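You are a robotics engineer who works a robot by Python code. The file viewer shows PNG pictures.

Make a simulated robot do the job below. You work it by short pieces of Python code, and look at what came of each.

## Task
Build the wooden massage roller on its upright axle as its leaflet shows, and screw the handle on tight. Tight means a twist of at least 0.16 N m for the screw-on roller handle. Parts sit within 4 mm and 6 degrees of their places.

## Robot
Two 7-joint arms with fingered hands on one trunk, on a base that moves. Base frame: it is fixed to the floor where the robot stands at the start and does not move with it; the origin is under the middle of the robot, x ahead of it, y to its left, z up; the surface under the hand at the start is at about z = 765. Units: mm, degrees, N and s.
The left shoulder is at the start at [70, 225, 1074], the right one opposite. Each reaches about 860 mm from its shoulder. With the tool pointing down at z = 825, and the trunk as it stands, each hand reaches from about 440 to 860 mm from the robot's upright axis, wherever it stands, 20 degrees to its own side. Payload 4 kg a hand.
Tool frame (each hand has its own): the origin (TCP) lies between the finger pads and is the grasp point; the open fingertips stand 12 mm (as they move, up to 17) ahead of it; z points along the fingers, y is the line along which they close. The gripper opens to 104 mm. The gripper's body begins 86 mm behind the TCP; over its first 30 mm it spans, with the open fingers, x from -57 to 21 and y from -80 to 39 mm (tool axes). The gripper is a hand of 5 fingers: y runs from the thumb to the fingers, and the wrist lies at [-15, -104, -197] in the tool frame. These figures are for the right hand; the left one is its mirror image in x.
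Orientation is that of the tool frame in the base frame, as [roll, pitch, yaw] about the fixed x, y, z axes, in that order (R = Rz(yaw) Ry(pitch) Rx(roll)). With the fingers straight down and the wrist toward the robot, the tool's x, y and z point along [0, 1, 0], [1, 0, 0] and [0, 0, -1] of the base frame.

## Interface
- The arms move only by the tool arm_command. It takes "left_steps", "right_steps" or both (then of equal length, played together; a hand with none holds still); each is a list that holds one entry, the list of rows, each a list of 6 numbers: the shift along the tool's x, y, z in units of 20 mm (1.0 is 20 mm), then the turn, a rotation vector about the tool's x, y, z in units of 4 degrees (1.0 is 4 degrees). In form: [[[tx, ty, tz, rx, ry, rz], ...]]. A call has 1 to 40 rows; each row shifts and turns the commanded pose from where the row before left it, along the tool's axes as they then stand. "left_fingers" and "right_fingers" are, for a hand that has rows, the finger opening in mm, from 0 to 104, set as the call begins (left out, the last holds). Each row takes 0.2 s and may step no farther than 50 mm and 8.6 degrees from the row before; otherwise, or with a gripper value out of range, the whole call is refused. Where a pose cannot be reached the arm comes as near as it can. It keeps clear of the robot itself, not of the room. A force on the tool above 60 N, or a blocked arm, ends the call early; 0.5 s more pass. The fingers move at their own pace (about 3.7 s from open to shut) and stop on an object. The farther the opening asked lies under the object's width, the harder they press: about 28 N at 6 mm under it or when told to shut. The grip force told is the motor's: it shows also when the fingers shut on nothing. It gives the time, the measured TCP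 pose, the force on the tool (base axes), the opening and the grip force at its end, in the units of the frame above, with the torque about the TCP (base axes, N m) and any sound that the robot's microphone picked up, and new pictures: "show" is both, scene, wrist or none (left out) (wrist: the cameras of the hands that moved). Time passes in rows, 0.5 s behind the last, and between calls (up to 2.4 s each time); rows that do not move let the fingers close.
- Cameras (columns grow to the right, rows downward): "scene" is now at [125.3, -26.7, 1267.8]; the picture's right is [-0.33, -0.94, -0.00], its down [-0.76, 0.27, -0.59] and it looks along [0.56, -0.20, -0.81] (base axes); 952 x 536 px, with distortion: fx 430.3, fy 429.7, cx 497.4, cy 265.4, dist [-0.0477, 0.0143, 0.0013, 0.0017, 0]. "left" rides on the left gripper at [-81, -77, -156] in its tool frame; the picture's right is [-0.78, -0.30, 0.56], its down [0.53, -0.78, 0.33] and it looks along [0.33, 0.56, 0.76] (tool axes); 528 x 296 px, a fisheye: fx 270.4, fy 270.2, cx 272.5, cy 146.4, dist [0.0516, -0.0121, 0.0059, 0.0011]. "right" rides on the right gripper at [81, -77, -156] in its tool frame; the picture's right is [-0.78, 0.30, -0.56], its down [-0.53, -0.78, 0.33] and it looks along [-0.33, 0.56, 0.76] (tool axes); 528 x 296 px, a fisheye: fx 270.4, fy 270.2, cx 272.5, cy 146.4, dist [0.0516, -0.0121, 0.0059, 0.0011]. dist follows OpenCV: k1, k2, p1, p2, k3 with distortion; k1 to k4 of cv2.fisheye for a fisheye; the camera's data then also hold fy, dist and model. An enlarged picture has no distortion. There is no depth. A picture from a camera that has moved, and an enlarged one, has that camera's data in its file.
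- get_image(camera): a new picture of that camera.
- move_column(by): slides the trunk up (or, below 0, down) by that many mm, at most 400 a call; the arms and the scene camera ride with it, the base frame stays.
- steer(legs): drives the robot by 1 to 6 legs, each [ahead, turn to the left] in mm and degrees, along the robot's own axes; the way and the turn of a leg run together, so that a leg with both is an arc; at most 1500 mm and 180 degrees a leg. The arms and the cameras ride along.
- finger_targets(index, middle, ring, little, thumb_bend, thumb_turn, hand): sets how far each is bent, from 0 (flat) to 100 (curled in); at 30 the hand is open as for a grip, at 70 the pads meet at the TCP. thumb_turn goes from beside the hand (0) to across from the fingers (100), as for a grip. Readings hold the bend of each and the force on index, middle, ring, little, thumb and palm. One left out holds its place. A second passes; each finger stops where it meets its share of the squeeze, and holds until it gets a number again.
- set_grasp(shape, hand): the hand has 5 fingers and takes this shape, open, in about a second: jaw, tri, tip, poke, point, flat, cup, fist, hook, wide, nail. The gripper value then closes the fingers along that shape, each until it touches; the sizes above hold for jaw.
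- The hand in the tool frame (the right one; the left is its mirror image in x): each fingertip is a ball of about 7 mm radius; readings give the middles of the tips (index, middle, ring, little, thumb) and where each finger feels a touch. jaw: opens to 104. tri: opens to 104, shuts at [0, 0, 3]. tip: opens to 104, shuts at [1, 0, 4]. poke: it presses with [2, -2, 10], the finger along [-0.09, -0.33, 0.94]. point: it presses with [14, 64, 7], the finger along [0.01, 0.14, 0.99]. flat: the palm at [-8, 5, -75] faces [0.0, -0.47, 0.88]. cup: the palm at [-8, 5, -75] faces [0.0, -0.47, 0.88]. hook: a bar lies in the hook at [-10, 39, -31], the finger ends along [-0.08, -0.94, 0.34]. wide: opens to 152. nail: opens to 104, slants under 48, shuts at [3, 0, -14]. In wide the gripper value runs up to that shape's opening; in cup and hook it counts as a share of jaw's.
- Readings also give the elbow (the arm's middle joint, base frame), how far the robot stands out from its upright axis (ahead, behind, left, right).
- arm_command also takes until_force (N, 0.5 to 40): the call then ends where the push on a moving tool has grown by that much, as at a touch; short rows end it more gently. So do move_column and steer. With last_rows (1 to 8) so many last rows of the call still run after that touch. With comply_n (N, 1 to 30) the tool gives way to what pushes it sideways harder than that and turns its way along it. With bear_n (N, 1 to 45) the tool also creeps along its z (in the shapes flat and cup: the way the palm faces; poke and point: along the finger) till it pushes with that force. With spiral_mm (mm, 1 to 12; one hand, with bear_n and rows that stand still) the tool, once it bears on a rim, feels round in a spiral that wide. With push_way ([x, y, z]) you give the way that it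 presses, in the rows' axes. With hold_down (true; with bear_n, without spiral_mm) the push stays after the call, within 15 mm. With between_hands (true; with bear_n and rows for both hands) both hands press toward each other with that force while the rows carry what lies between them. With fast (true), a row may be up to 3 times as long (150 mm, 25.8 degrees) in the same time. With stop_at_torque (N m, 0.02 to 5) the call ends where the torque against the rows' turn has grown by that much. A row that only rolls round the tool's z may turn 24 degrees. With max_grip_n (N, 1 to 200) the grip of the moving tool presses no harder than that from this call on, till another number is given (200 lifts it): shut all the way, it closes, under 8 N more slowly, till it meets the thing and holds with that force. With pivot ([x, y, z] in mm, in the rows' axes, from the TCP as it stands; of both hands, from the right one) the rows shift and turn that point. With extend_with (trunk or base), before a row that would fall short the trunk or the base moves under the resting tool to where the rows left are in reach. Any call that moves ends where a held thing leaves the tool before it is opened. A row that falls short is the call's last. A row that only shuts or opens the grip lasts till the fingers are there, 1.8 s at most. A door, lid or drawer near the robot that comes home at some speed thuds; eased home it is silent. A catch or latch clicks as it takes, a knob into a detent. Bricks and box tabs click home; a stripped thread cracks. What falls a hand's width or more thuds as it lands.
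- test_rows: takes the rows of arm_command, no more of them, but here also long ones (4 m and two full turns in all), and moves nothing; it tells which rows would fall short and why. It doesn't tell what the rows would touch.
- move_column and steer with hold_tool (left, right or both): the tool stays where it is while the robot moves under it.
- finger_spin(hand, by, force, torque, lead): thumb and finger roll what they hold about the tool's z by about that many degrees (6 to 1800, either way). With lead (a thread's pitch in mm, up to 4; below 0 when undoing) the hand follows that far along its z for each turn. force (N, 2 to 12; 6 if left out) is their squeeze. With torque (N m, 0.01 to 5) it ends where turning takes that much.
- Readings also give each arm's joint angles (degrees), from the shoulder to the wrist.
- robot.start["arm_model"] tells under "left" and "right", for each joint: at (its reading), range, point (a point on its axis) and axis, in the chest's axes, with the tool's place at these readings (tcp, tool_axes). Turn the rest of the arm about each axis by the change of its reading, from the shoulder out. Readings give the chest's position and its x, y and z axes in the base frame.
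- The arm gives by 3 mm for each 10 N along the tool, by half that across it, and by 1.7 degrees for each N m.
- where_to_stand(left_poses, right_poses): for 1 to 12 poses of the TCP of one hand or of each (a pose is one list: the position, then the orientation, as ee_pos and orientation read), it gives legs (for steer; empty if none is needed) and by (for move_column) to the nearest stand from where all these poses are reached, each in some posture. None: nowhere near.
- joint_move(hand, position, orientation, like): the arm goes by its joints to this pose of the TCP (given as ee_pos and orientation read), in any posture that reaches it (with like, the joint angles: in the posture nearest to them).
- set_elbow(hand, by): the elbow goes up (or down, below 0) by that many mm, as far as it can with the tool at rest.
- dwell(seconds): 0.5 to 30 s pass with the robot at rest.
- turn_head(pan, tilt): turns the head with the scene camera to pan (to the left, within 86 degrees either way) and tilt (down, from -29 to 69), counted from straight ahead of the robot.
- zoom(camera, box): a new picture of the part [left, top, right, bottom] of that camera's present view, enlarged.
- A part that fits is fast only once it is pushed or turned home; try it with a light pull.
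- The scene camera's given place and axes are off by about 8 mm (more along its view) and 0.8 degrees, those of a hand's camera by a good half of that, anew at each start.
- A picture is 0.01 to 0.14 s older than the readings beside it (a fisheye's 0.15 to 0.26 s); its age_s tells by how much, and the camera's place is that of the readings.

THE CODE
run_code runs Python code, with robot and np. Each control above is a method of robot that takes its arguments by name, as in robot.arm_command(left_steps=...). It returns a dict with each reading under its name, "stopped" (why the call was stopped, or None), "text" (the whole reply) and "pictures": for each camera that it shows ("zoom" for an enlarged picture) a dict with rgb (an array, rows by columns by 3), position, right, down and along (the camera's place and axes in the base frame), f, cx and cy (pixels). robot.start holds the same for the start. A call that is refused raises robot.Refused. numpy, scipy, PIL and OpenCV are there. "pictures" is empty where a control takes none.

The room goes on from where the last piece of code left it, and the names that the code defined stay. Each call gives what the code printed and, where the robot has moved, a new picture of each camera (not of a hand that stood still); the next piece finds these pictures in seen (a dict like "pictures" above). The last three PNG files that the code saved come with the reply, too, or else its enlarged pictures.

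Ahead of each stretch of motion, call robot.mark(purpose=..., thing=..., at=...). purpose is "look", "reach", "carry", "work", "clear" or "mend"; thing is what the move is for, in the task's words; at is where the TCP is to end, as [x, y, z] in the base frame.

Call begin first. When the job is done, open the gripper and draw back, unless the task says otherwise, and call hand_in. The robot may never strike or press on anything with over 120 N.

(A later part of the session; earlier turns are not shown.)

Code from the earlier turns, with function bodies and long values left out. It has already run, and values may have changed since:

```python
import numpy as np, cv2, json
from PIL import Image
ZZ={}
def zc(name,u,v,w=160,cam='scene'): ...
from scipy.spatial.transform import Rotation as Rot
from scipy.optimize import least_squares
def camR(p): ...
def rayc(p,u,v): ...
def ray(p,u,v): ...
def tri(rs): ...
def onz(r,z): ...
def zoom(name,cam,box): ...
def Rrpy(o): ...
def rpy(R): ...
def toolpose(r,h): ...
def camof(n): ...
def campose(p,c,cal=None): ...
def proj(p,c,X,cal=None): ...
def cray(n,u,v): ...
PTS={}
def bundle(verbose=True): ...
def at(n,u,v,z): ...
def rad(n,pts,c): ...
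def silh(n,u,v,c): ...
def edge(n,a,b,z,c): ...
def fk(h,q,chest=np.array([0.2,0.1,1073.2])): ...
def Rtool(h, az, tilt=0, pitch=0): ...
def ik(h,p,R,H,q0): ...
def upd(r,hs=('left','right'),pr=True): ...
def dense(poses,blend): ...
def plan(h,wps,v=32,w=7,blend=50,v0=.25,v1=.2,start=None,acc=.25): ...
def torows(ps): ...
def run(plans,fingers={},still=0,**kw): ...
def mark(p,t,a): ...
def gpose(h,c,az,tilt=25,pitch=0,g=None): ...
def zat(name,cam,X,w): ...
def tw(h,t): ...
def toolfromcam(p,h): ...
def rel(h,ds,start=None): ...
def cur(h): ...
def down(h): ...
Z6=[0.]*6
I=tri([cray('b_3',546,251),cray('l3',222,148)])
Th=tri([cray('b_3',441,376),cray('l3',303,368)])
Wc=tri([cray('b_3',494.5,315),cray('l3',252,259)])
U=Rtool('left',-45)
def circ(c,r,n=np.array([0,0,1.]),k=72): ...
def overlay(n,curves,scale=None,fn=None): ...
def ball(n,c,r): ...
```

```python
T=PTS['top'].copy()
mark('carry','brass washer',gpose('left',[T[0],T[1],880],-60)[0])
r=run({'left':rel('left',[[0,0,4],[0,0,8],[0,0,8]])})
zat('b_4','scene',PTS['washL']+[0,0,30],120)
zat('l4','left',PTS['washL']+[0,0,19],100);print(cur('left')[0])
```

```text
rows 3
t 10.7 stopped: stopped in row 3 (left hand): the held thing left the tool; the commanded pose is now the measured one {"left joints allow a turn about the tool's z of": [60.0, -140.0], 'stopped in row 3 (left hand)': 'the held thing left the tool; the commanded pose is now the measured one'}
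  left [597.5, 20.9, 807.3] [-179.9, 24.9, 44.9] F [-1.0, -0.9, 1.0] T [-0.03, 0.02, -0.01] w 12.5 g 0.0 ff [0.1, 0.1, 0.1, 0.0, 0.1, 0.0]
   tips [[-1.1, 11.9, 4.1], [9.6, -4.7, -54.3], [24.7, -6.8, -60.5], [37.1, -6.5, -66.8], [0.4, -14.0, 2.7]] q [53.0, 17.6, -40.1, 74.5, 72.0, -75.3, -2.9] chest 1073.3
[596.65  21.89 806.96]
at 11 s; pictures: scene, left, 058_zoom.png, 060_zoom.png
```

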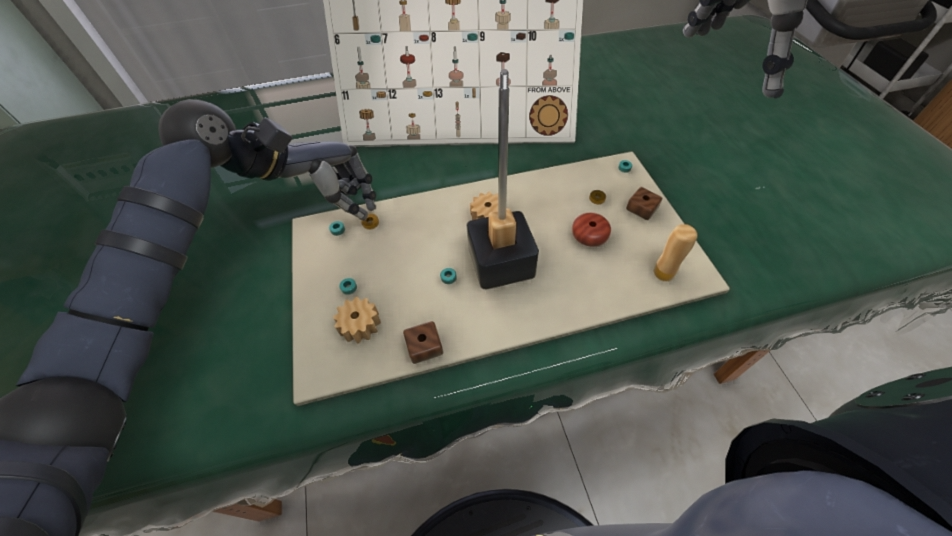

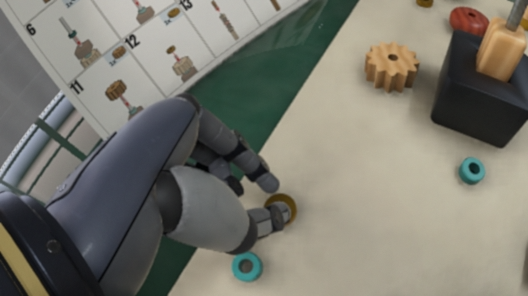

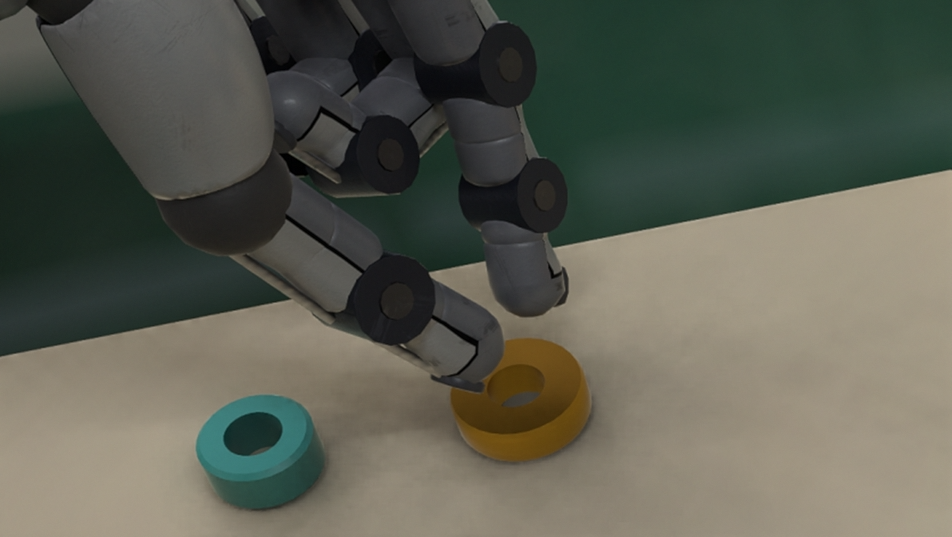

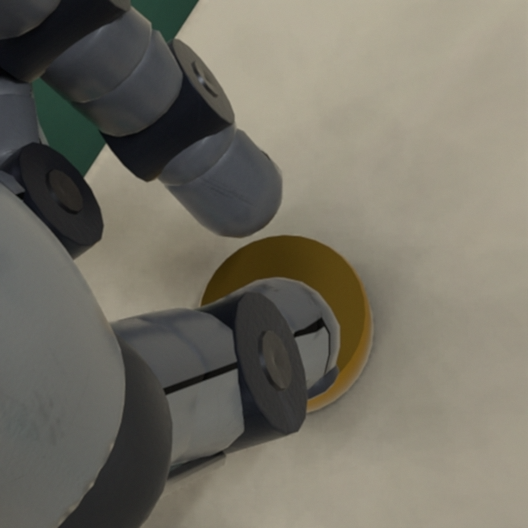

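```python
print(tri([cray('b_2',497.5,312),cray('l2',253,254)]))
wl=at('b_4',516,384,784.6);print(wl)
GN={'left':np.array([-3,0,-14.]),'right':np.array([3,0,-14.])}
tg=gpose('left',[wl[0],wl[1],777+9+7],-45,18,g=GN['left'])
mark('mend','brass washer',tg[0]-[0,0,7])
r=upd(robot.set_grasp(shape='nail',hand='left'),('left',))
r=run({'left':plan('left',[tg],v=3,w=1.1)},{'left':37})
zat('b_5','scene',wl+[0,0,12],120)
zat('l5','left',wl,100);print(cur('left')[0],tg[0])
```

```text
(array([596.4 ,  20.59, 783.86]), [0.2, 0.2])
[594.8   21.61 784.6 ]
t 11.9 stopped: None {}
  left [597.6, 20.7, 807.2] [-179.8, 25.1, 44.8] F [-0.1, -0.2, -0.1] T [0.03, 0.0, 0.0] w 94.3 g 0.1 ff [0.1, 0.1, 0.0, 0.0, 0.1, 0.0]
   tips [[-0.1, 52.9, 4.2], [9.0, -3.8, -46.5], [24.6, -6.5, -54.6], [36.6, -9.0, -62.0], [0.4, -56.8, 2.8]] q [53.0, 17.6, -40.1, 74.4, 72.1, -75.3, -3.0] chest 1073.3
rows 13
t 15.6 stopped: None {"left joints allow a turn about the tool's z of": [70.0, -140.0]}
  left [594.6, 19.6, 779.4] [179.9, 18.2, 44.9] F [-0.2, 0.1, -0.7] T [0.03, 0.05, 0.01] w 36.5 g 0.1 ff [0.0, 0.0, 0.0, 0.1, 0.0, 0.1]
   tips [[-2.1, 25.1, -14.0], [9.0, -3.8, -46.5], [24.6, -6.5, -54.6], [35.9, -8.5, -61.3], [-1.1, -26.4, -15.8]] q [50.6, 18.3, -43.2, 78.1, 65.5, -71.8, -2.6] chest 1073.3
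[593.07  20.33 779.4 ] [593.75  20.56 778.76]
at 16 s; pictures: scene, left, 067_zoom.png, 069_zoom.png
```

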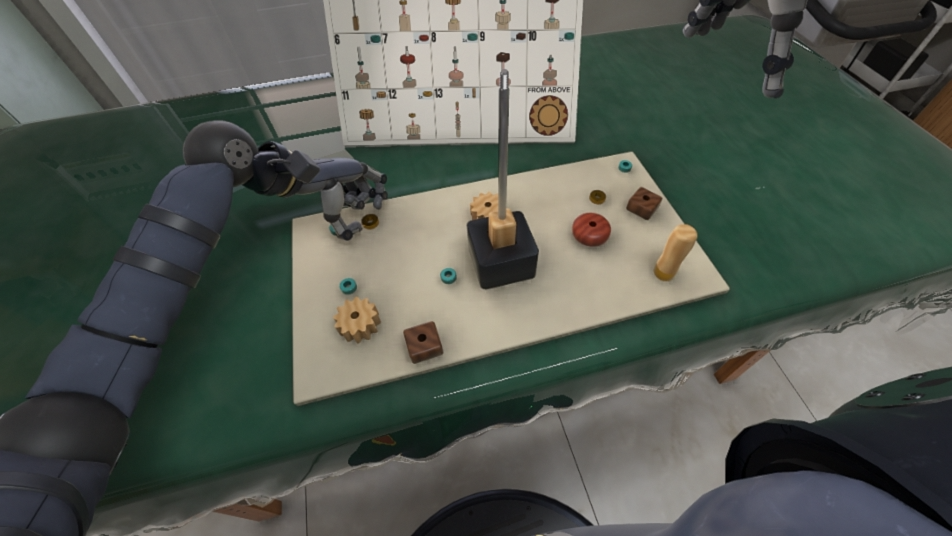

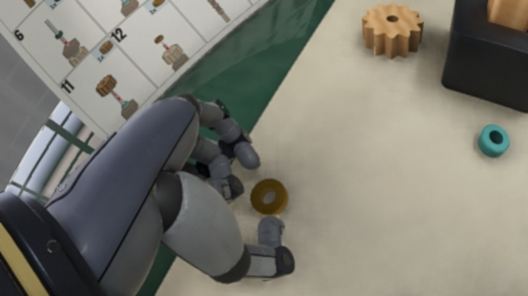

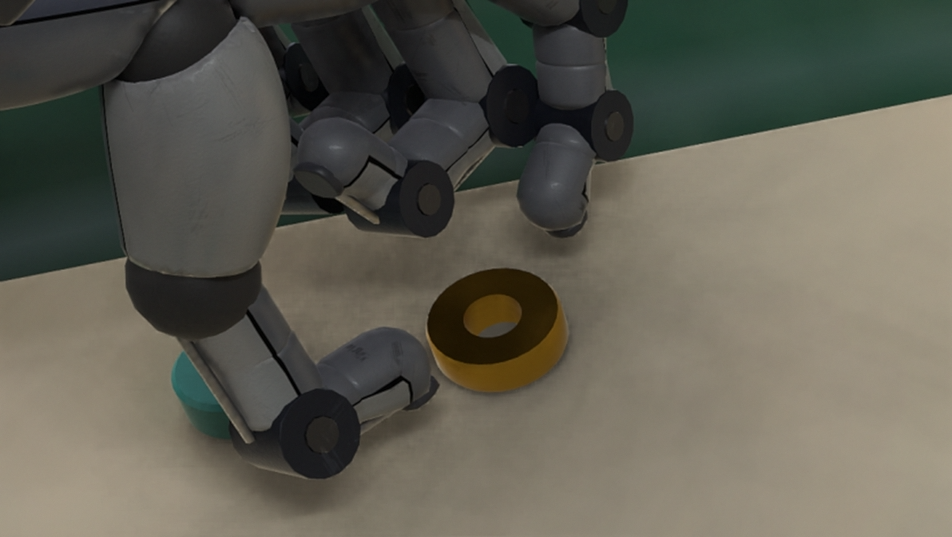

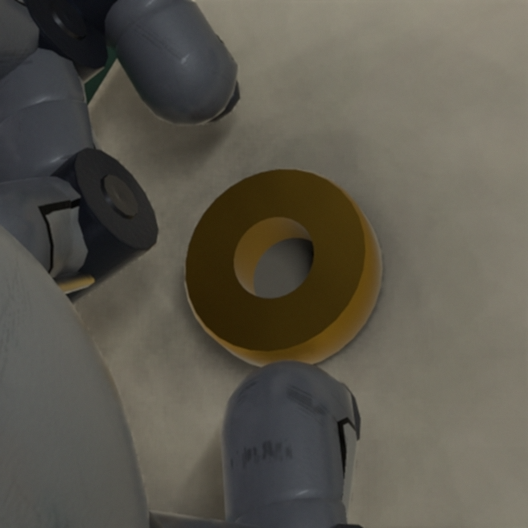

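```python
def t2(a,ua,b,ub): return tri([cray(a,*ua),cray(b,*ub)])
Wc=t2('b_5',(492,315),'l5',(274,257.5));print(Wc)
for k,a,b in [('index',(552,196),(186,73)),('thumb',(391,366),(290,425)),('midDIP',(428,199),(119,195))]:
    X,e=t2('b_5',a,'l5',b);print(k,X,e,U.T@(X-Wc[0]),cur('left')[1].T@(X-cur('left')[0]))
print(rad('l5',[(186,262),(364,255),(280,169),(234,262),(314,252)],Wc[0]))
zoom('l5b','left',[225,205,315,295])
```

```text
(array([593.39,  21.7 , 785.56]), [0.1, 0.1])
index [613.26   4.55 793.82] [0.4, 0.4] [ 1.92 26.18 -8.26] [ -1.43  25.48 -14.61]
thumb [578.13  40.91 794.39] [0.1, 0.1] [  2.79 -24.38  -8.83] [ -0.96 -25.08 -15.55]
midDIP [604.69  26.28 808.42] [0.2, 0.2] [ 11.23   4.75 -22.86] [  2.79   4.08 -31.44]
[12.41, 12.28, 12.38, 5.56, 5.51]
at 16 s; pictures: 078_zoom.png
```

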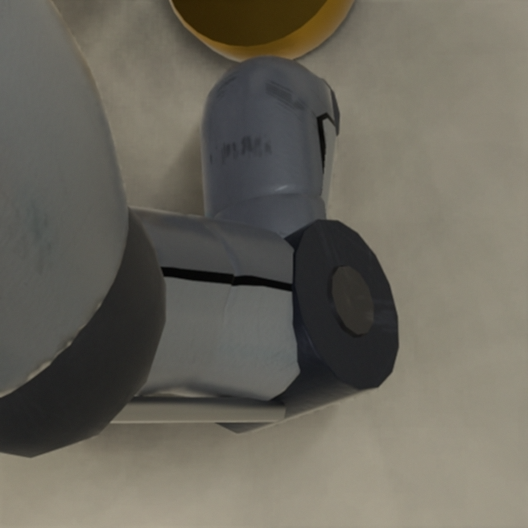

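```python
d=U@[-0.5,-1.0,0]
r=run({'left':rel('left',[d/2+[0,0,-2.5],d/2+[0,0,-2.5]]+[[0,0,-.9]]*7)},until_force=2)
print(cur('left')[0])
r=upd(robot.arm_command(left_steps=[[Z6]],left_fingers=0,max_grip_n=5,bear_n=3,push_way=down('left')),('left',))
zat('b_6','scene',wl+[0,0,12],120)
zat('l6','left',wl,100);print(cur('left')[0])
```

```text
rows 9
t 17.9 stopped: stopped in row 9 (left hand): the force on the tool changed by as much as was asked; the commanded pose now lies on the row's line, as far along as the tool got {'left_touch': [None, None, None, None, [3.0, -28.4, -7.5]], "left joints allow a turn about the tool's z of": [60.0, -140.0], 'stopped in row 9 (left hand)': "the force on the tool changed by as much as was asked; the commanded pose now lies on the row's line, as far along as the tool got"}
  left [593.4, 19.7, 771.6] [-179.9, 17.7, 44.8] F [0.2, 0.3, 0.7] T [0.04, 0.04, -0.02] w 36.5 g 0.0 ff [0.1, 0.0, 0.0, 0.0, 1.3, 0.0]
   tips [[-2.1, 25.1, -14.0], [9.0, -3.8, -46.5], [24.6, -6.5, -54.6], [35.9, -8.5, -61.3], [-2.4, -25.3, -14.8]] q [50.0, 18.3, -43.5, 78.0, 64.9, -71.2, -2.9] chest 1073.3
[592.83  20.71 770.52]
t 19.8 stopped: None {'left_touch': [[-1.9, 12.2, -11.3], None, None, None, [-0.7, -15.1, -10.8]], "left joints allow a turn about the tool's z of": [70.0, -140.0]}
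  left [593.2, 20.0, 771.2] [-179.9, 17.7, 44.8] F [-0.2, 0.7, 2.2] T [0.04, 0.04, -0.03] w 20.3 g 4.8 ff [6.5, 0.0, 0.0, 0.0, 8.6, 0.0]
   tips [[-3.0, 17.5, -14.1], [9.2, -3.0, -55.5], [25.1, -7.2, -62.4], [35.9, -6.9, -68.6], [-3.4, -18.9, -15.1]] q [50.0, 18.3, -43.5, 78.0, 64.9, -71.2, -2.9] chest 1073.3
[592.55  20.98 770.07]
at 20 s; pictures: scene, left, 085_zoom.png, 087_zoom.png
```

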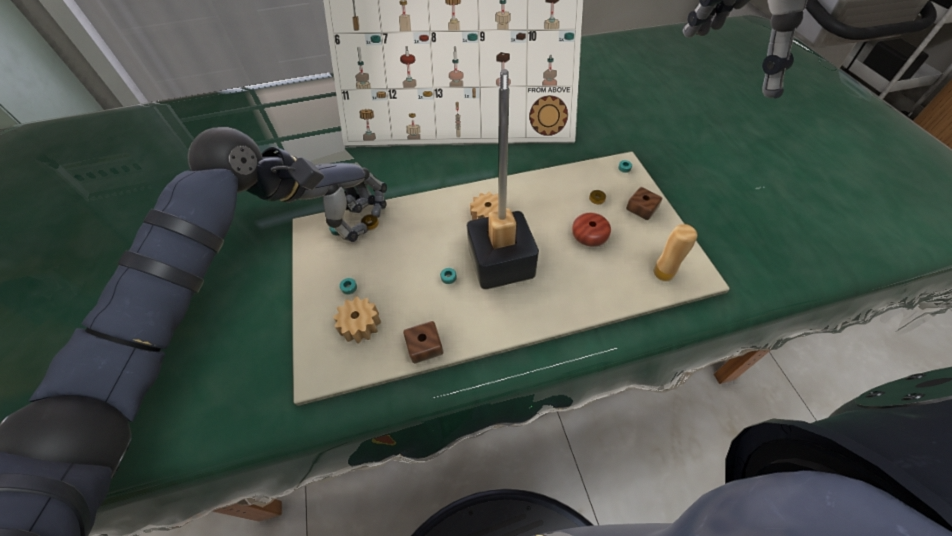

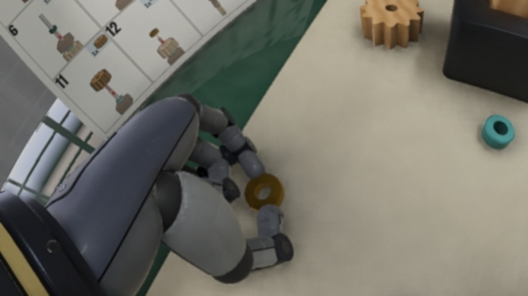

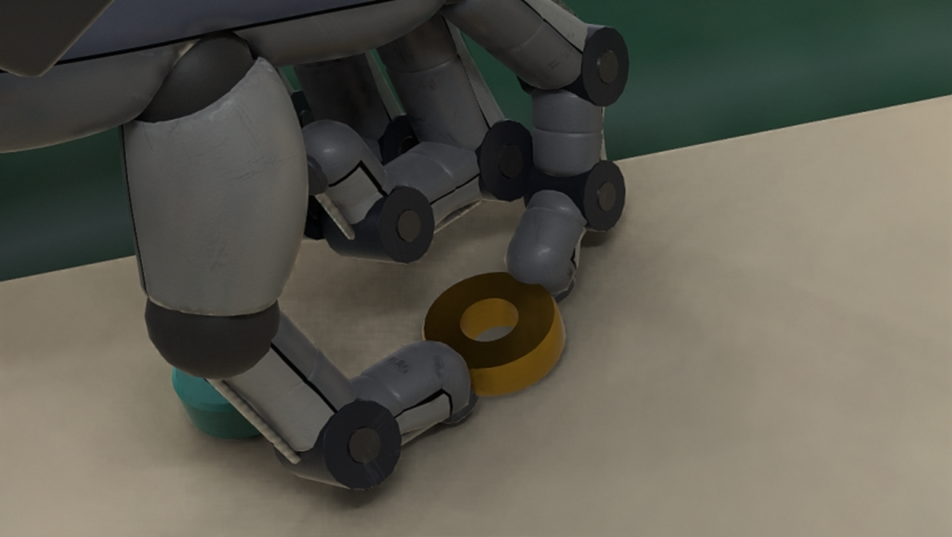

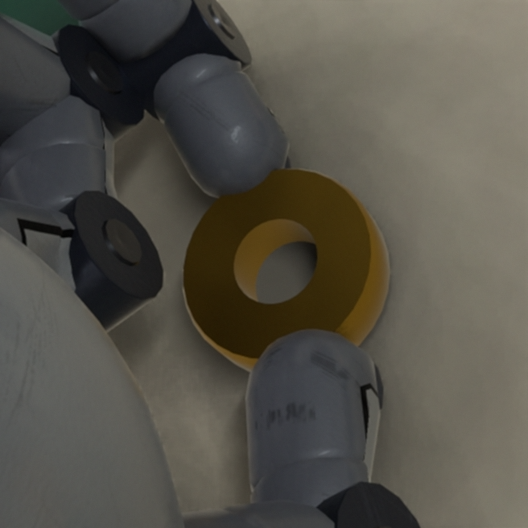

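```python
mark('carry','brass washer',gpose('left',[T[0],T[1],880],-60,18,g=GN['left'])[0])
r=run({'left':rel('left',[[0,0,4],[0,0,8],[0,0,8]])})
zat('b_7','scene',wl+[0,0,30],120)
zat('l7','left',wl+[0,0,19],100);print(cur('left')[0])
```

```text
rows 3
t 20.8 stopped: None {'left_touch': [[-2.0, 11.1, -11.7], None, None, None, [-0.3, -13.9, -12.4]], "left joints allow a turn about the tool's z of": [70.0, -140.0]}
  left [592.4, 20.6, 788.4] [-179.8, 17.7, 45.0] F [0.3, -0.5, -0.2] T [-0.02, 0.0, 0.01] w 20.0 g 3.3 ff [4.3, 0.0, 0.0, 0.0, 3.8, 0.0]
   tips [[-3.3, 16.6, -13.3], [9.1, -2.9, -54.0], [25.5, -5.9, -62.9], [36.2, -6.7, -66.7], [-2.2, -19.8, -14.8]] q [51.3, 18.5, -43.1, 79.3, 65.2, -72.9, -1.4] chest 1073.3
[592.73  20.57 787.69]
at 21 s; pictures: scene, left, 093_zoom.png, 095_zoom.png
```

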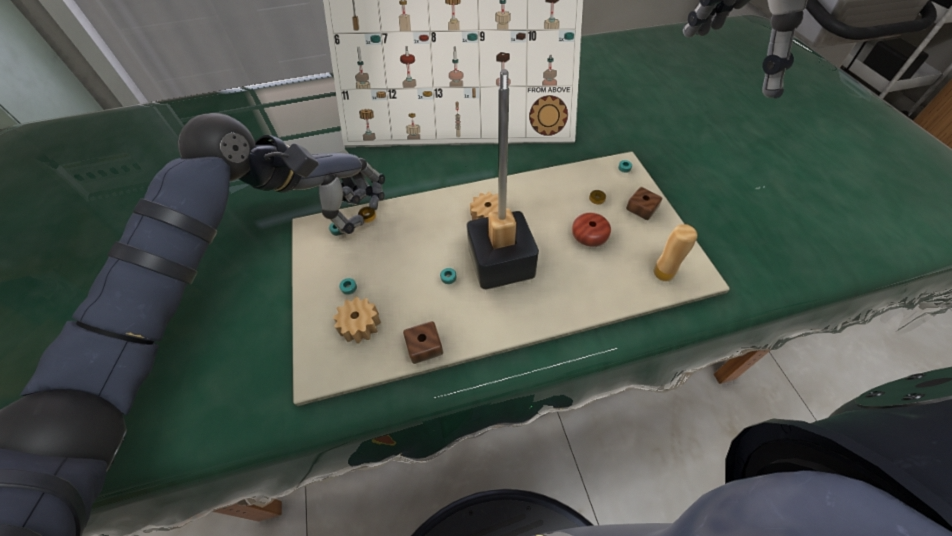

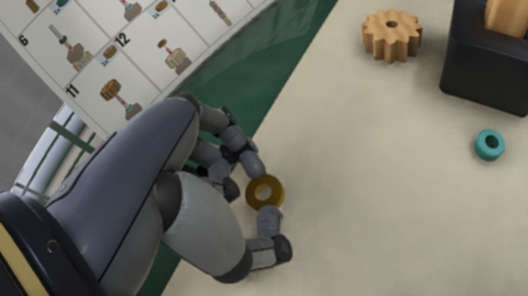

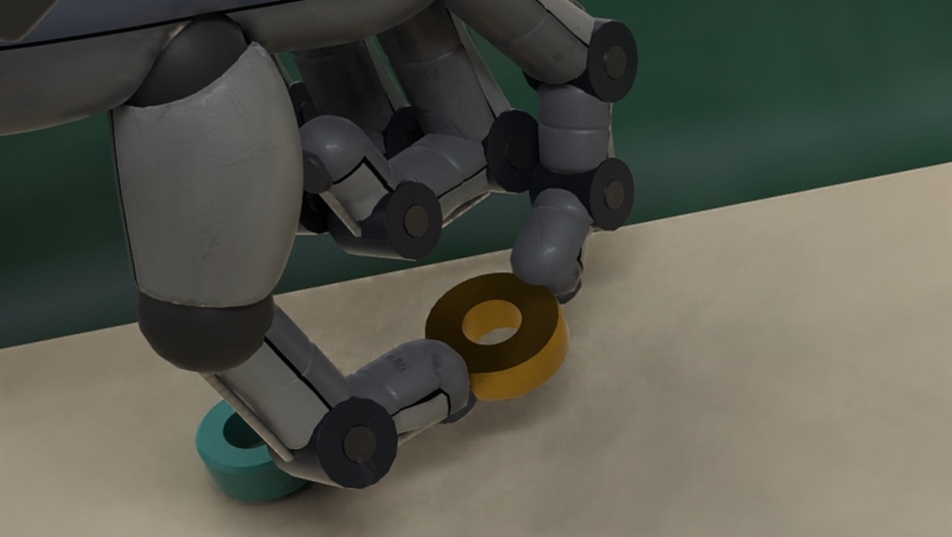

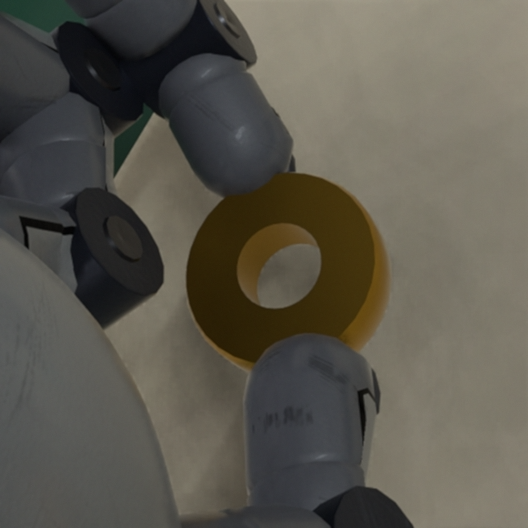

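```python
from scipy.ndimage import map_coordinates, gaussian_filter
PART={'wash':dict(R=12.5,h=8,ch=0),'teal':dict(R=11,h=10,ch=1.0)}
def ringpts(kind,c,n,o):
    P=PART[kind];out=[]
    def add(cc,r,vis=None):
        X=circ(cc,r,n,60);N=(X-cc)/r;m=np.ones(len(X),bool) if vis is None else vis(X,N)
        out.append((X,N,m))
    add(c,5.5)
    def thr(X,N):
        d=o-X;Y=X+d*(P['h']/(d@n))[:,None];return np.linalg.norm(Y-c,axis=1)<5.0
    add(c-n*P['h'],5.5,thr)
    def facing(X,N):
        d=o-X;d=d-np.outer(d@n,n);return np.sum(d*N,1)/np.linalg.norm(d,axis=1)
    add(c,P['R']-P['ch'],None if P['ch']==0 else (lambda X,N:facing(X,N)>-0.3))
    add(c-n*(P['h']-P['ch']),P['R'],lambda X,N:facing(X,N)>0.3)
    return np.vstack([a for a,_,_ in out]),np.vstack([a for _,a,_ in out]),np.concatenate([a for _,_,a in out])
def edges(n,uv,nv,w,sig=1.0):
    im=np.sqrt(ZZ[n]['rgb'].astype(float));im=gaussian_filter(im,(sig,sig,0));s=np.arange(-w,w+.01,.25)
    P=uv[:,None,:]+s[None,:,None]*nv[:,None,:]
    V=np.stack([map_coordinates(im[...,k],[P[...,1],P[...,0]],order=3,mode='nearest') for k in range(3)],-1)
    g=np.linalg.norm(np.gradient(V,axis=1),axis=2)*4;j=(g*np.exp(-.5*(s/w)**2)).argmax(1)
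    return uv+s[j][:,None]*nv,g[np.arange(len(j)),j]*((j>0)&(j<len(s)-1))
def nrm(a): v=np.array([np.tan(np.radians(a[0])),np.tan(np.radians(a[1])),1]);return v/np.linalg.norm(v)
def fitring(kind,views,show=True,a0=(0,0),ptsf=None,c0=None):
    ptsf=ptsf or ringpts
    ns=list(views);cm=tri([cray(n,*views[n]) for n in ns])[0] if c0 is None else c0
    O={n:campose(ZZ[n],camof(n))[0] for n in ns};B={};C0={}
    for n in ns:
        o,d=cray(n,*views[n]);C0[n]=o+d*((cm-o)@d);a=np.cross(d,[0,0,1]);a/=np.linalg.norm(a);B[n]=np.array([a,np.cross(d,a),d])
    x=np.concatenate([a0,np.zeros(3*len(ns))]).astype(float)
    cen=lambda x,i:C0[ns[i]]+x[2+3*i:5+3*i]@B[ns[i]]
    for w in [8,6,4,3,2.5]:
        D=[]
        for i,n in enumerate(ns):
            X,N,m=ptsf(kind,cen(x,i),nrm(x[:2]),O[n]);uv=proj(ZZ[n],camof(n),X[m]);tg=proj(ZZ[n],camof(n),X[m]+.01*np.cross(nrm(x[:2]),N[m]))-uv
            nv=np.c_[tg[:,1],-tg[:,0]];nv/=np.linalg.norm(nv,axis=1)[:,None];e,g=edges(n,uv,nv,w);D.append((m,e,nv,np.clip(g/.3,0,1)))
        def f(x):
            r=[]
            for i,n in enumerate(ns):
                m,e,nv,g=D[i];X=ptsf(kind,cen(x,i),nrm(x[:2]),O[n])[0][m];r+=list(np.sum((proj(ZZ[n],camof(n),X)-e)*nv,1)*g)+[x[4+3*i]/3]
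            return np.array(r)
        s=least_squares(f,x,loss='cauchy',f_scale=w/5);x=s.x
    cs=[cen(x,i) for i in range(len(ns))];out={n:proj(ZZ[n],camof(n),c) for n,c in zip(ns,cs)}
    c,e=tri([cray(n,*out[n]) for n in ns]) if len(ns)>1 else (cs[0],0)
    print('lean of normal toward x,y',x[:2],'centre',c,e,'depth',x[4::3],'med res',np.median(abs(s.fun)).round(2),out)
    if show:
        for n,cc in zip(ns,cs):
            X,N,m=ptsf(kind,cc,nrm(x[:2]),O[n]);overlay(n,[X[m]])
    return c,nrm(x[:2]),out
fitring('wash',{'b_5':(492,315),'l5':(274,257.5)},False)
fitring('wash',{'b_6':(489,319),'l6':(275,261)},False)
fitring('wash',{'b_7':(491,322),'l7':(279,265)},False)
zat('b_8','scene',wl+[0,0,30],120);zat('l8','left',wl+[0,0,19],100)
c,n,_=fitring('wash',{'b_8':(491,322),'l8':(279,265)})
p,R=cur('left');print(R.T@(c-p),R.T@n,U.T@n)
```

```text
lean of normal toward x,y [-0.32  0.01] centre [593.62  21.66 785.3 ] [0.1, 0.1] depth [3.75 0.99] med res 0.25 {'b_5': array([492.12, 315.36]), 'l5': array([273.27, 256.68])}
lean of normal toward x,y [-0.39  0.13] centre [593.53  22.49 784.64] [0.1, 0.1] depth [ 2.   -0.25] med res 0.26 {'b_6': array([488.9 , 319.24]), 'l6': array([275.  , 260.39])}
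lean of normal toward x,y [-2.57  0.95] centre [593.28  22.27 801.8 ] [0.0, 0.0] depth [2.62 0.32] med res 0.25 {'b_7': array([491.46, 321.76]), 'l7': array([278.5 , 265.04])}
lean of normal toward x,y [-2.56  0.98] centre [593.27  22.28 801.81] [0.0, 0.0] depth [2.1  0.32] med res 0.26 {'b_8': array([491.42, 321.77]), 'l8': array([278.52, 265.02])}
[ -2.79  -0.86 -13.93] [-0.32 -0.05 -0.95] [-0.02 -0.04 -1.  ]
at 21 s; pictures: ov_b_8.png, ov_l8.png
```

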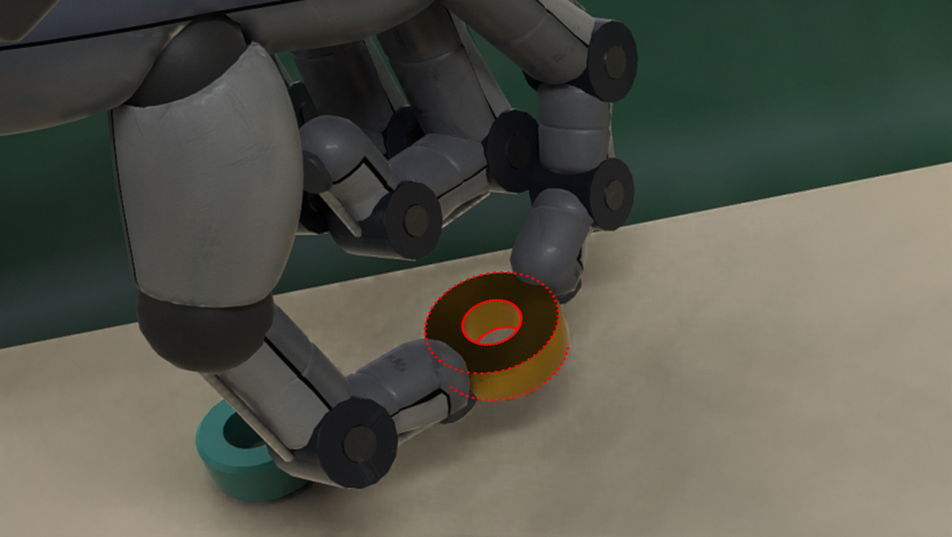

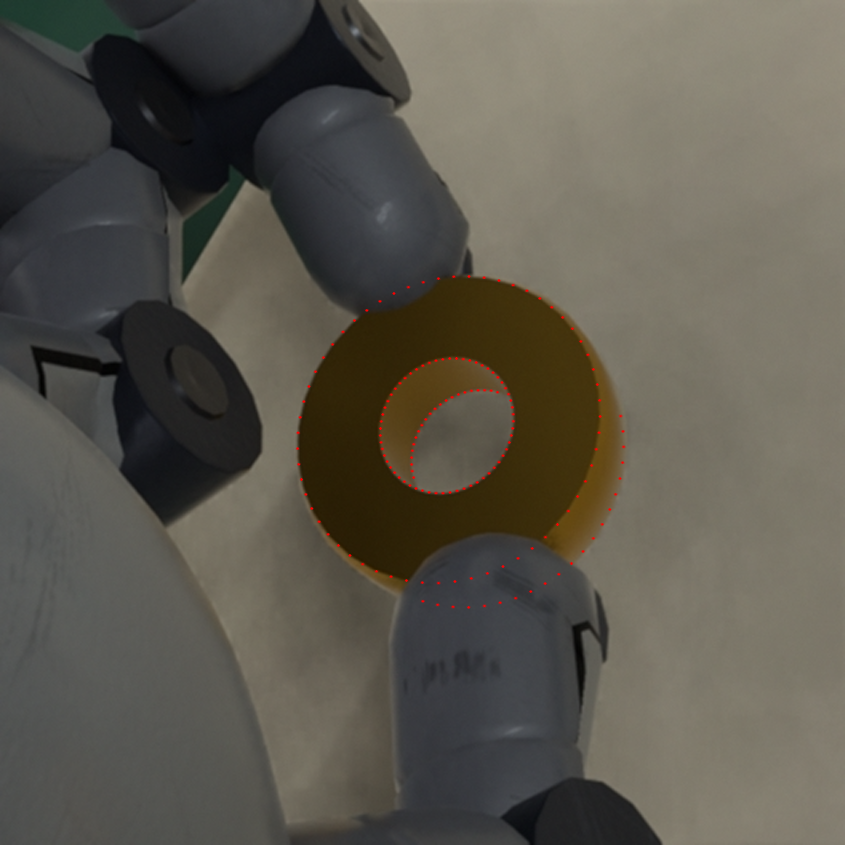

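```python
def level(h,az,nt,tilt):
    R=Rtool(h,az,tilt);w=R@nt;ax=np.cross(w,[0,0,1.]);s=np.linalg.norm(ax)
    return (Rot.from_rotvec(ax/s*np.arcsin(s)).as_matrix() if s>1e-9 else np.eye(3))@R
p,R=cur('left');ct=R.T@(c-p);nt=R.T@nrm([-2.56+.35,.98-.07])
g=robot.get_image(camera='left');print(g['text']);ZZ['l8f']=g['pictures']['left']
overlay('l8f',[np.vstack([circ(c+n*s,5,n,12) for s in range(0,190,6)])])
Rt=level('left',-60,nt,18);pt=T+[0,0,8+7]-Rt@ct
pl=plan('left',[(np.array([p[0]-10,p[1]-12,930]),Rtool('left',-50,18)),(pt+[35,42,22],Rt),(pt+[0,0,12],Rt),(pt,Rt)],v=28,blend=[70,25,10],v0=.15,acc=.17,v1=.12)
print(np.array([a for a,_ in pl]));print(robot.test_rows(left_steps=[torows(pl)])['text'])
```

```text
taken
[[ 592.73   20.57  787.69]
 [ 592.44   20.22  791.85]
 [ 591.82   19.47  800.71]
 [ 590.87   18.32  814.28]
 [ 589.58   16.78  832.56]
 [ 587.97   14.84  855.54]
 [ 585.31   11.62  883.07]
 [ 580.54    5.73  909.86]
 [ 573.58   -2.91  935.39]
 [ 564.53  -14.18  959.18]
 [ 553.65  -27.75  980.92]
 [ 541.91  -42.41 1001.5 ]
 [ 530.16  -57.08 1022.06]
 [ 518.42  -71.74 1042.63]
 [ 506.67  -86.41 1063.2 ]
 [ 493.37 -102.85 1079.53]
 [ 479.4  -119.76 1081.63]
 [ 468.34 -133.03 1078.52]
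 [ 460.71 -142.19 1074.43]
 [ 458.79 -144.49 1067.13]
 [ 458.78 -144.51 1063.79]]
every row is in reach
left fingertips at the last pose, as now bent (base frame): [[469.0, -159.0, 1078.0], [481.0, -131.0, 1114.0], [495.0, -119.0, 1116.0], [505.0, -112.0, 1117.0], [452.0, -126.0, 1081.0]]
at 21 s; pictures: scene, ov_l8f.png
```

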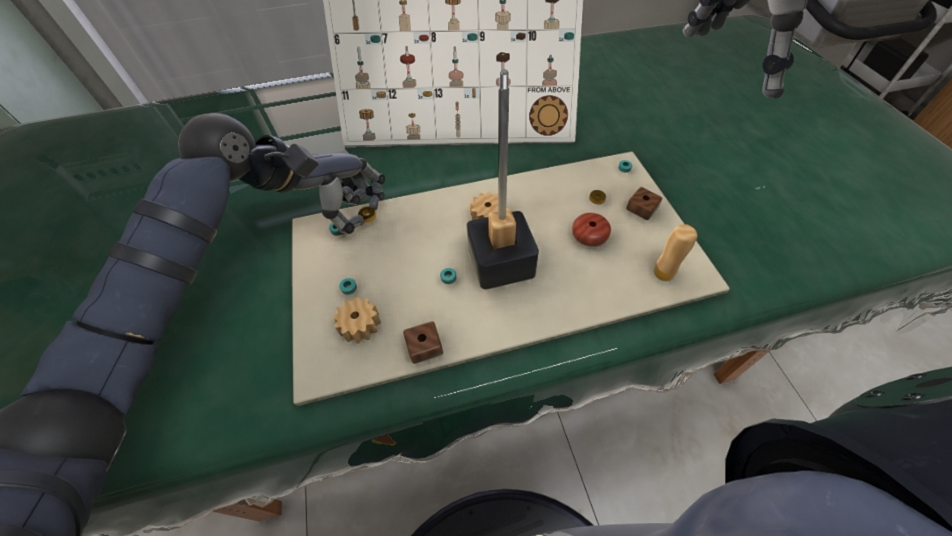

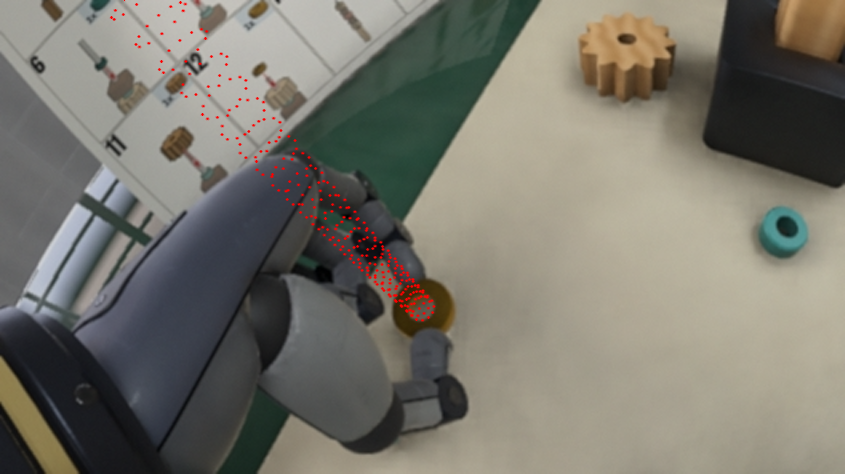

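```python
r=run({'left':pl})
zat('b_9','scene',T+[0,0,10],120);zat('l9','left',T+[0,0,10],90);zat('r9','right',T+[0,0,10],60)
p,R=cur('left');print(p,pt)
for n in ['b_9','l9','r9']: print(n,proj(ZZ[n],camof(n),np.array([p+R@ct,T])))
```

```text
rows 20
t 25.1 stopped: None {'left_touch': [[-2.1, 11.4, -12.4], None, None, None, [-2.3, -14.1, -10.9]], "left joints allow a turn about the tool's z of": [80.0, -100.0]}
  left [459.6, -144.9, 1064.5] [-177.8, 18.8, 30.9] F [-0.4, 0.0, 1.0] T [0.0, -0.01, -0.01] w 20.2 g 2.6 ff [4.5, 0.0, 0.0, 0.1, 4.0, 0.1]
   tips [[-3.3, 16.6, -13.3], [8.8, -2.5, -53.9], [25.6, -5.9, -60.7], [36.2, -6.7, -66.7], [-3.2, -19.8, -15.5]] q [86.9, 1.6, -52.5, 82.4, 85.0, -87.7, 24.9] chest 1073.6
[ 459.58 -143.51 1064.66] [ 458.78 -144.51 1063.79]
b_9 [[468.42 216.04]
 [478.29 355.51]]
l9 [[243.71 244.04]
 [290.45 276.7 ]]
r9 [[194.7  -62.18]
 [240.91  62.52]]
at 25 s; pictures: scene, left, 110_zoom.png, 112_zoom.png, 114_zoom.png
```

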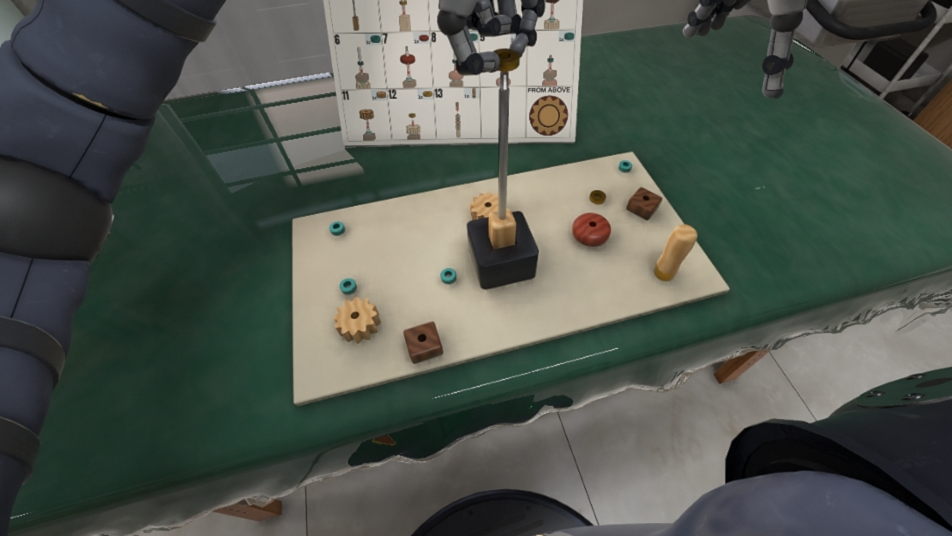

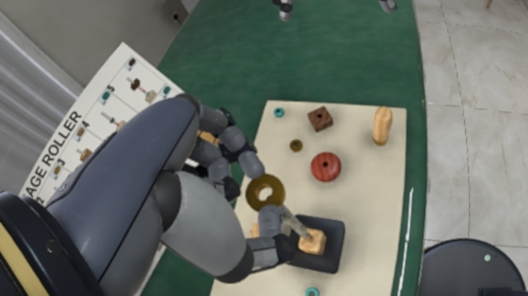

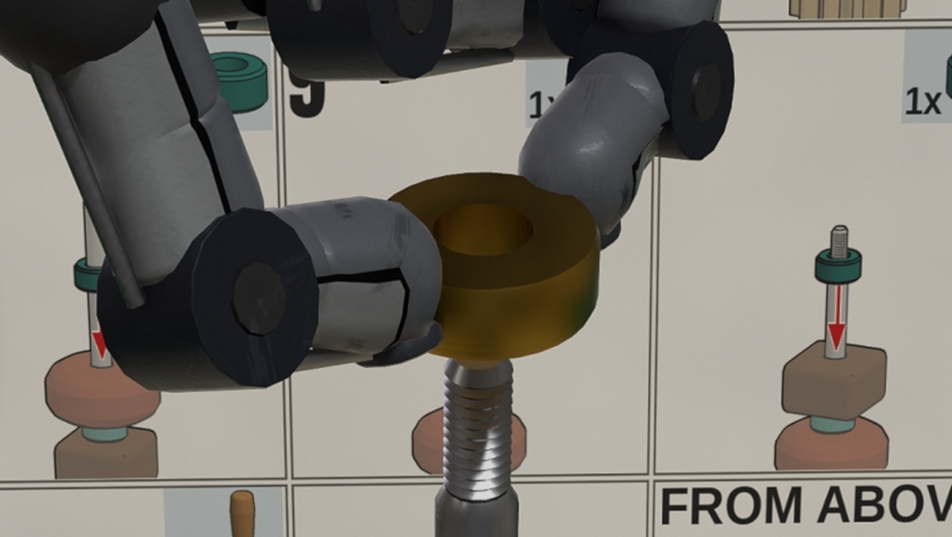

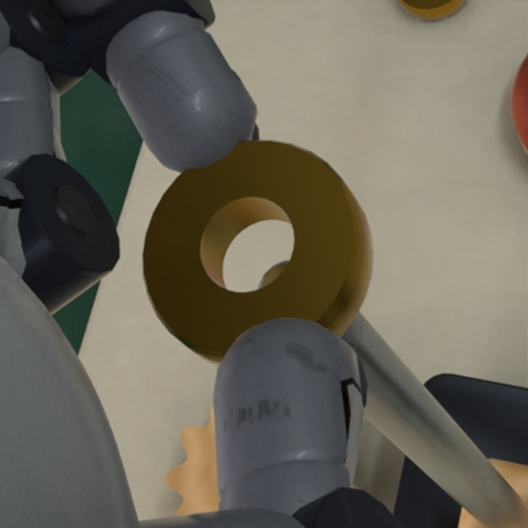

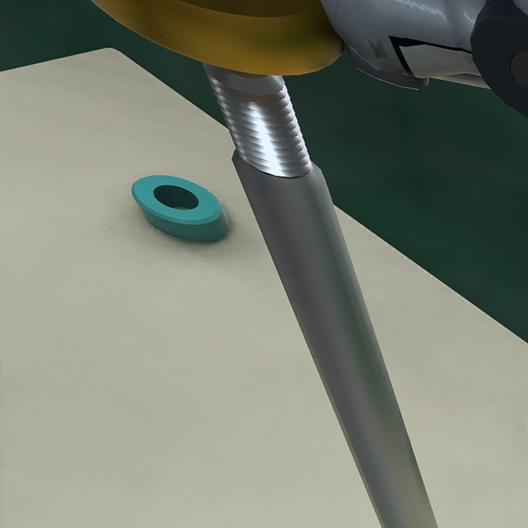

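```python
c,n,uv=fitring('wash',{'b_9':(483,229),'l9':(247.5,244)},False)
print(c-T)
def axlecurves(nm):
    o=campose(ZZ[nm],camof(nm))[0];s=np.cross(T-o,[0,0,1]);s/=np.linalg.norm(s)
    return [circ(T,2.65,k=24),circ(T-[0,0,2.5],4,k=30),np.array([T+sg*5*s-[0,0,z] for sg in(1,-1) for z in range(18,192,4)])]
for nm in ['b_9','l9']: overlay(nm,axlecurves(nm)+[circ(c,5.5,n)])
```

```text
lean of normal toward x,y [0.28 0.1 ] centre [ 461.38 -143.51 1076.77] [0.6, 0.6] depth [-2.52 -4.76] med res 0.25 {'b_9': array([482.39, 229.32]), 'l9': array([246.28, 243.45])}
[ 1.18 -0.16 13.87]
at 25 s; pictures: ov_b_9.png, ov_l9.png
```

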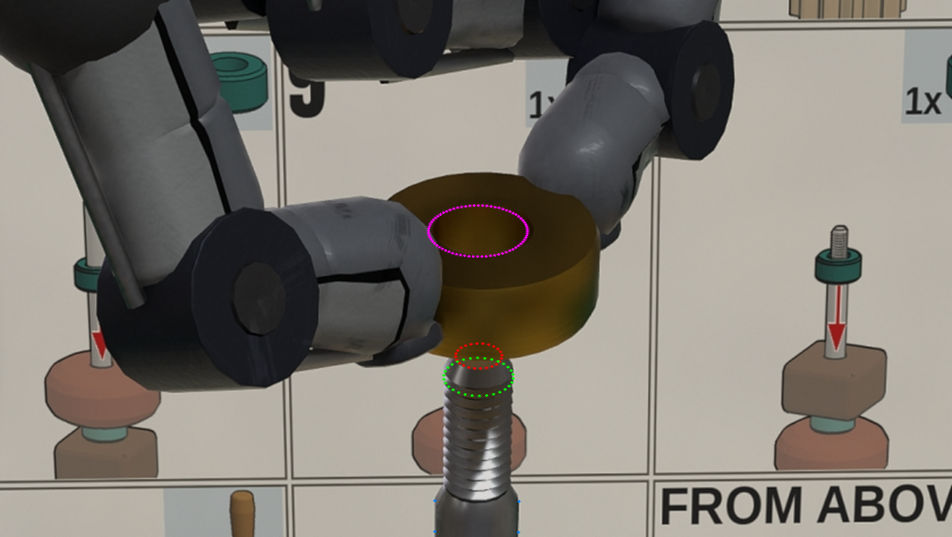

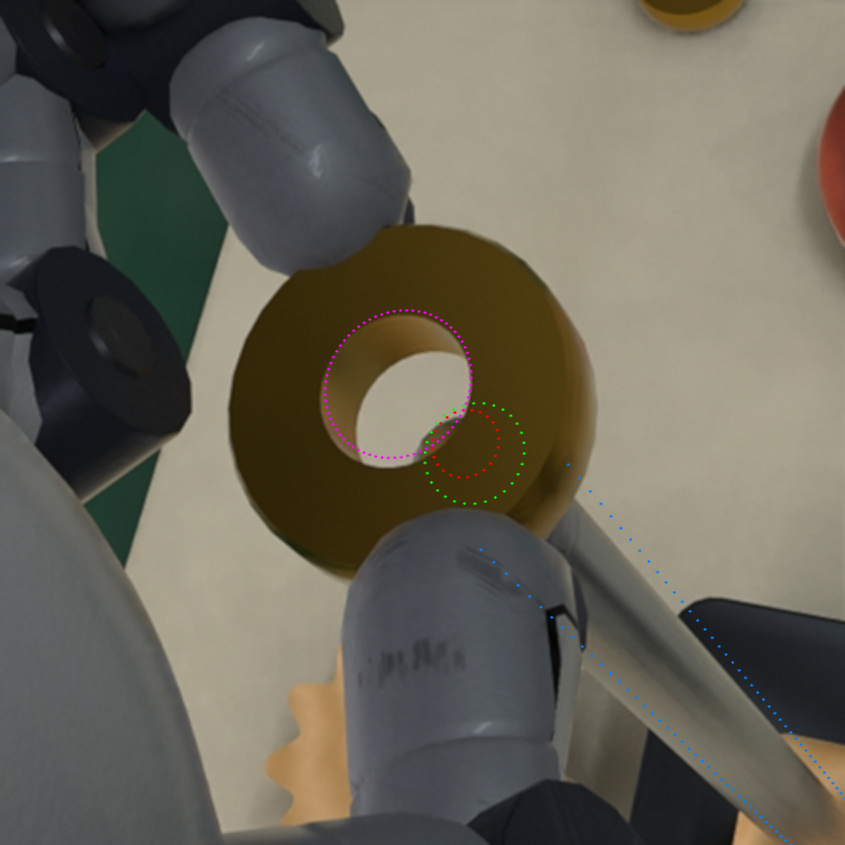

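```python
Tt=t2('b_9',(478.3,355.5),'l9',(285.5,285));print(Tt);off=c-Tt[0];print(off)
assert np.linalg.norm(off[:2])<2.5
d=np.array([-off[0],-off[1],0])
r=run({'left':rel('left',[d*.6+[0,0,-2],d*.4+[0,0,-3]]+[[0,0,-3.5]]*9)},until_force=2.5)
zat('b_10','scene',T+[0,0,-5],120);zat('l10','left',T+[0,0,-20],100)
p,R=cur('left');print(p)
for n in ['b_10','l10']: print(n,proj(ZZ[n],camof(n),np.array([p+R@ct,T])))
```

```text
(array([ 460.59, -142.89, 1062.66]), [0.6, 0.6])
[ 0.79 -0.62 14.11]
rows 11
t 27.7 stopped: None {'left_touch': [[-1.8, 11.9, -11.5], None, None, None, [-2.9, -13.6, -12.4]], "left joints allow a turn about the tool's z of": [90.0, -110.0]}
  left [457.0, -143.3, 1028.7] [-177.8, 18.8, 30.9] F [0.2, -0.9, -0.2] T [-0.01, 0.01, 0.0] w 20.6 g 2.9 ff [4.3, 0.0, 0.0, 0.0, 3.6, 0.0]
   tips [[-3.2, 17.6, -13.2], [8.8, -2.5, -53.9], [25.6, -5.9, -60.7], [36.2, -6.7, -66.7], [-3.2, -19.8, -15.5]] q [82.6, 3.2, -54.3, 86.3, 82.7, -85.5, 25.1] chest 1073.6
[ 457.95 -142.83 1027.77]
b_10 [[464.62 403.74]
 [478.1  228.14]]
l10 [[272.84 270.29]
 [213.67 197.59]]
at 28 s; pictures: scene, left, 120_zoom.png, 122_zoom.png
```

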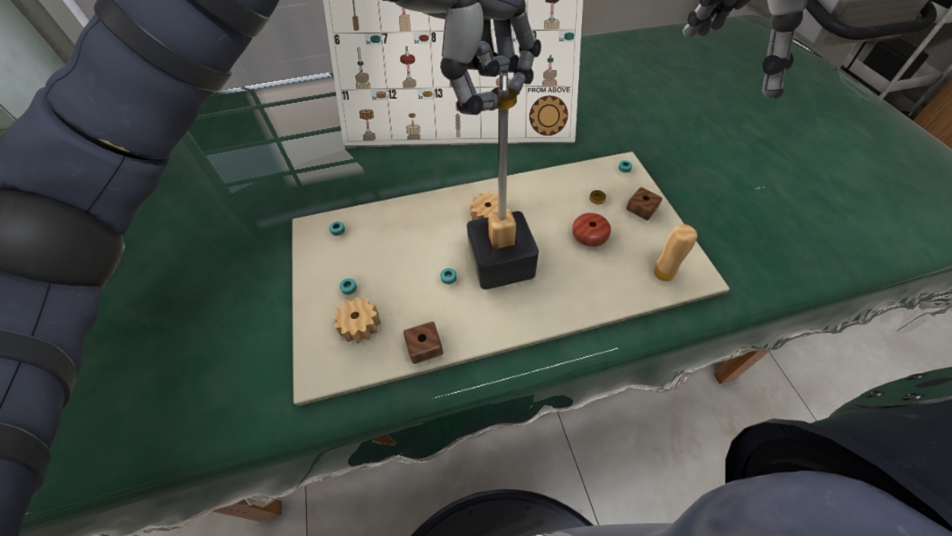

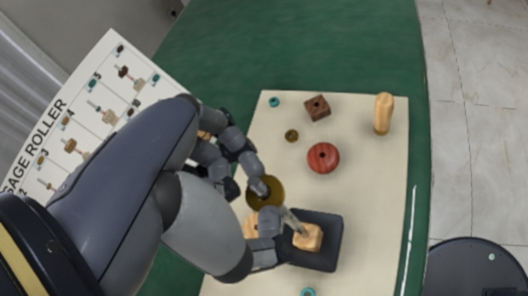

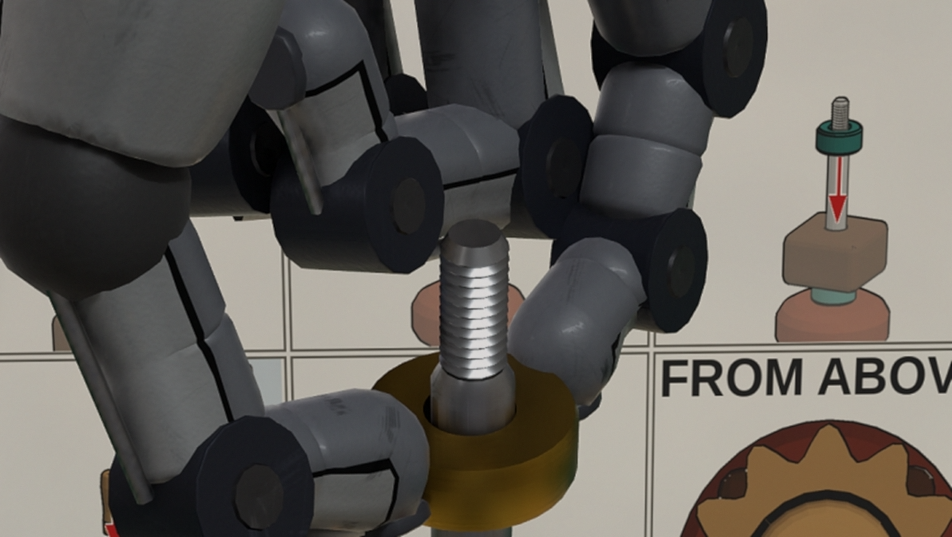

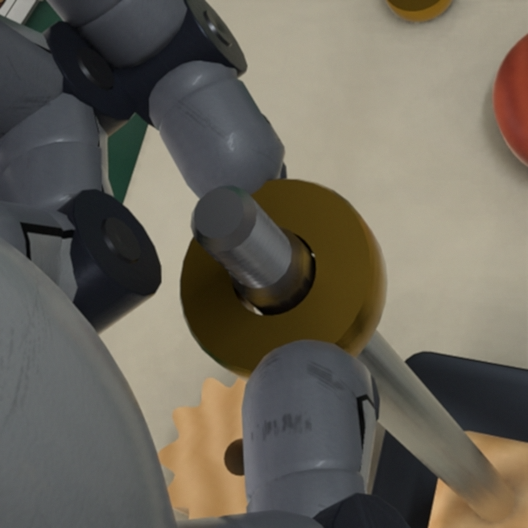

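```python
zoom('r10','right',[0,0,60,60]);zc('b_10s',495,240,190)
print(ZZ['r10']['cx'],ZZ['r9']['cx'],ZZ['r10']['f'],ZZ['r9']['f'])
for nm in ['r10','b_10s','l10']: overlay(nm,axlecurves(nm))
print(t2('b_10',(474,234),'l10',(219,213)))
print(ZZ['b_10']['position'],ZZ['b_9']['position'],ZZ['a_top']['position'],ZZ['r10']['position'])
```

```text
1318.3 1330.2 792.2 899.5
(array([ 459.05, -142.01, 1062.95]), [0.4, 0.4])
[ 125.5  -26.7 1268.2] [ 125.4  -26.6 1268.2] [ 125.3  -26.7 1267.8] [ 351.7 -283.9 1214.1]
at 28 s; pictures: ov_r10.png, ov_b_10s.png, ov_l10.png
```

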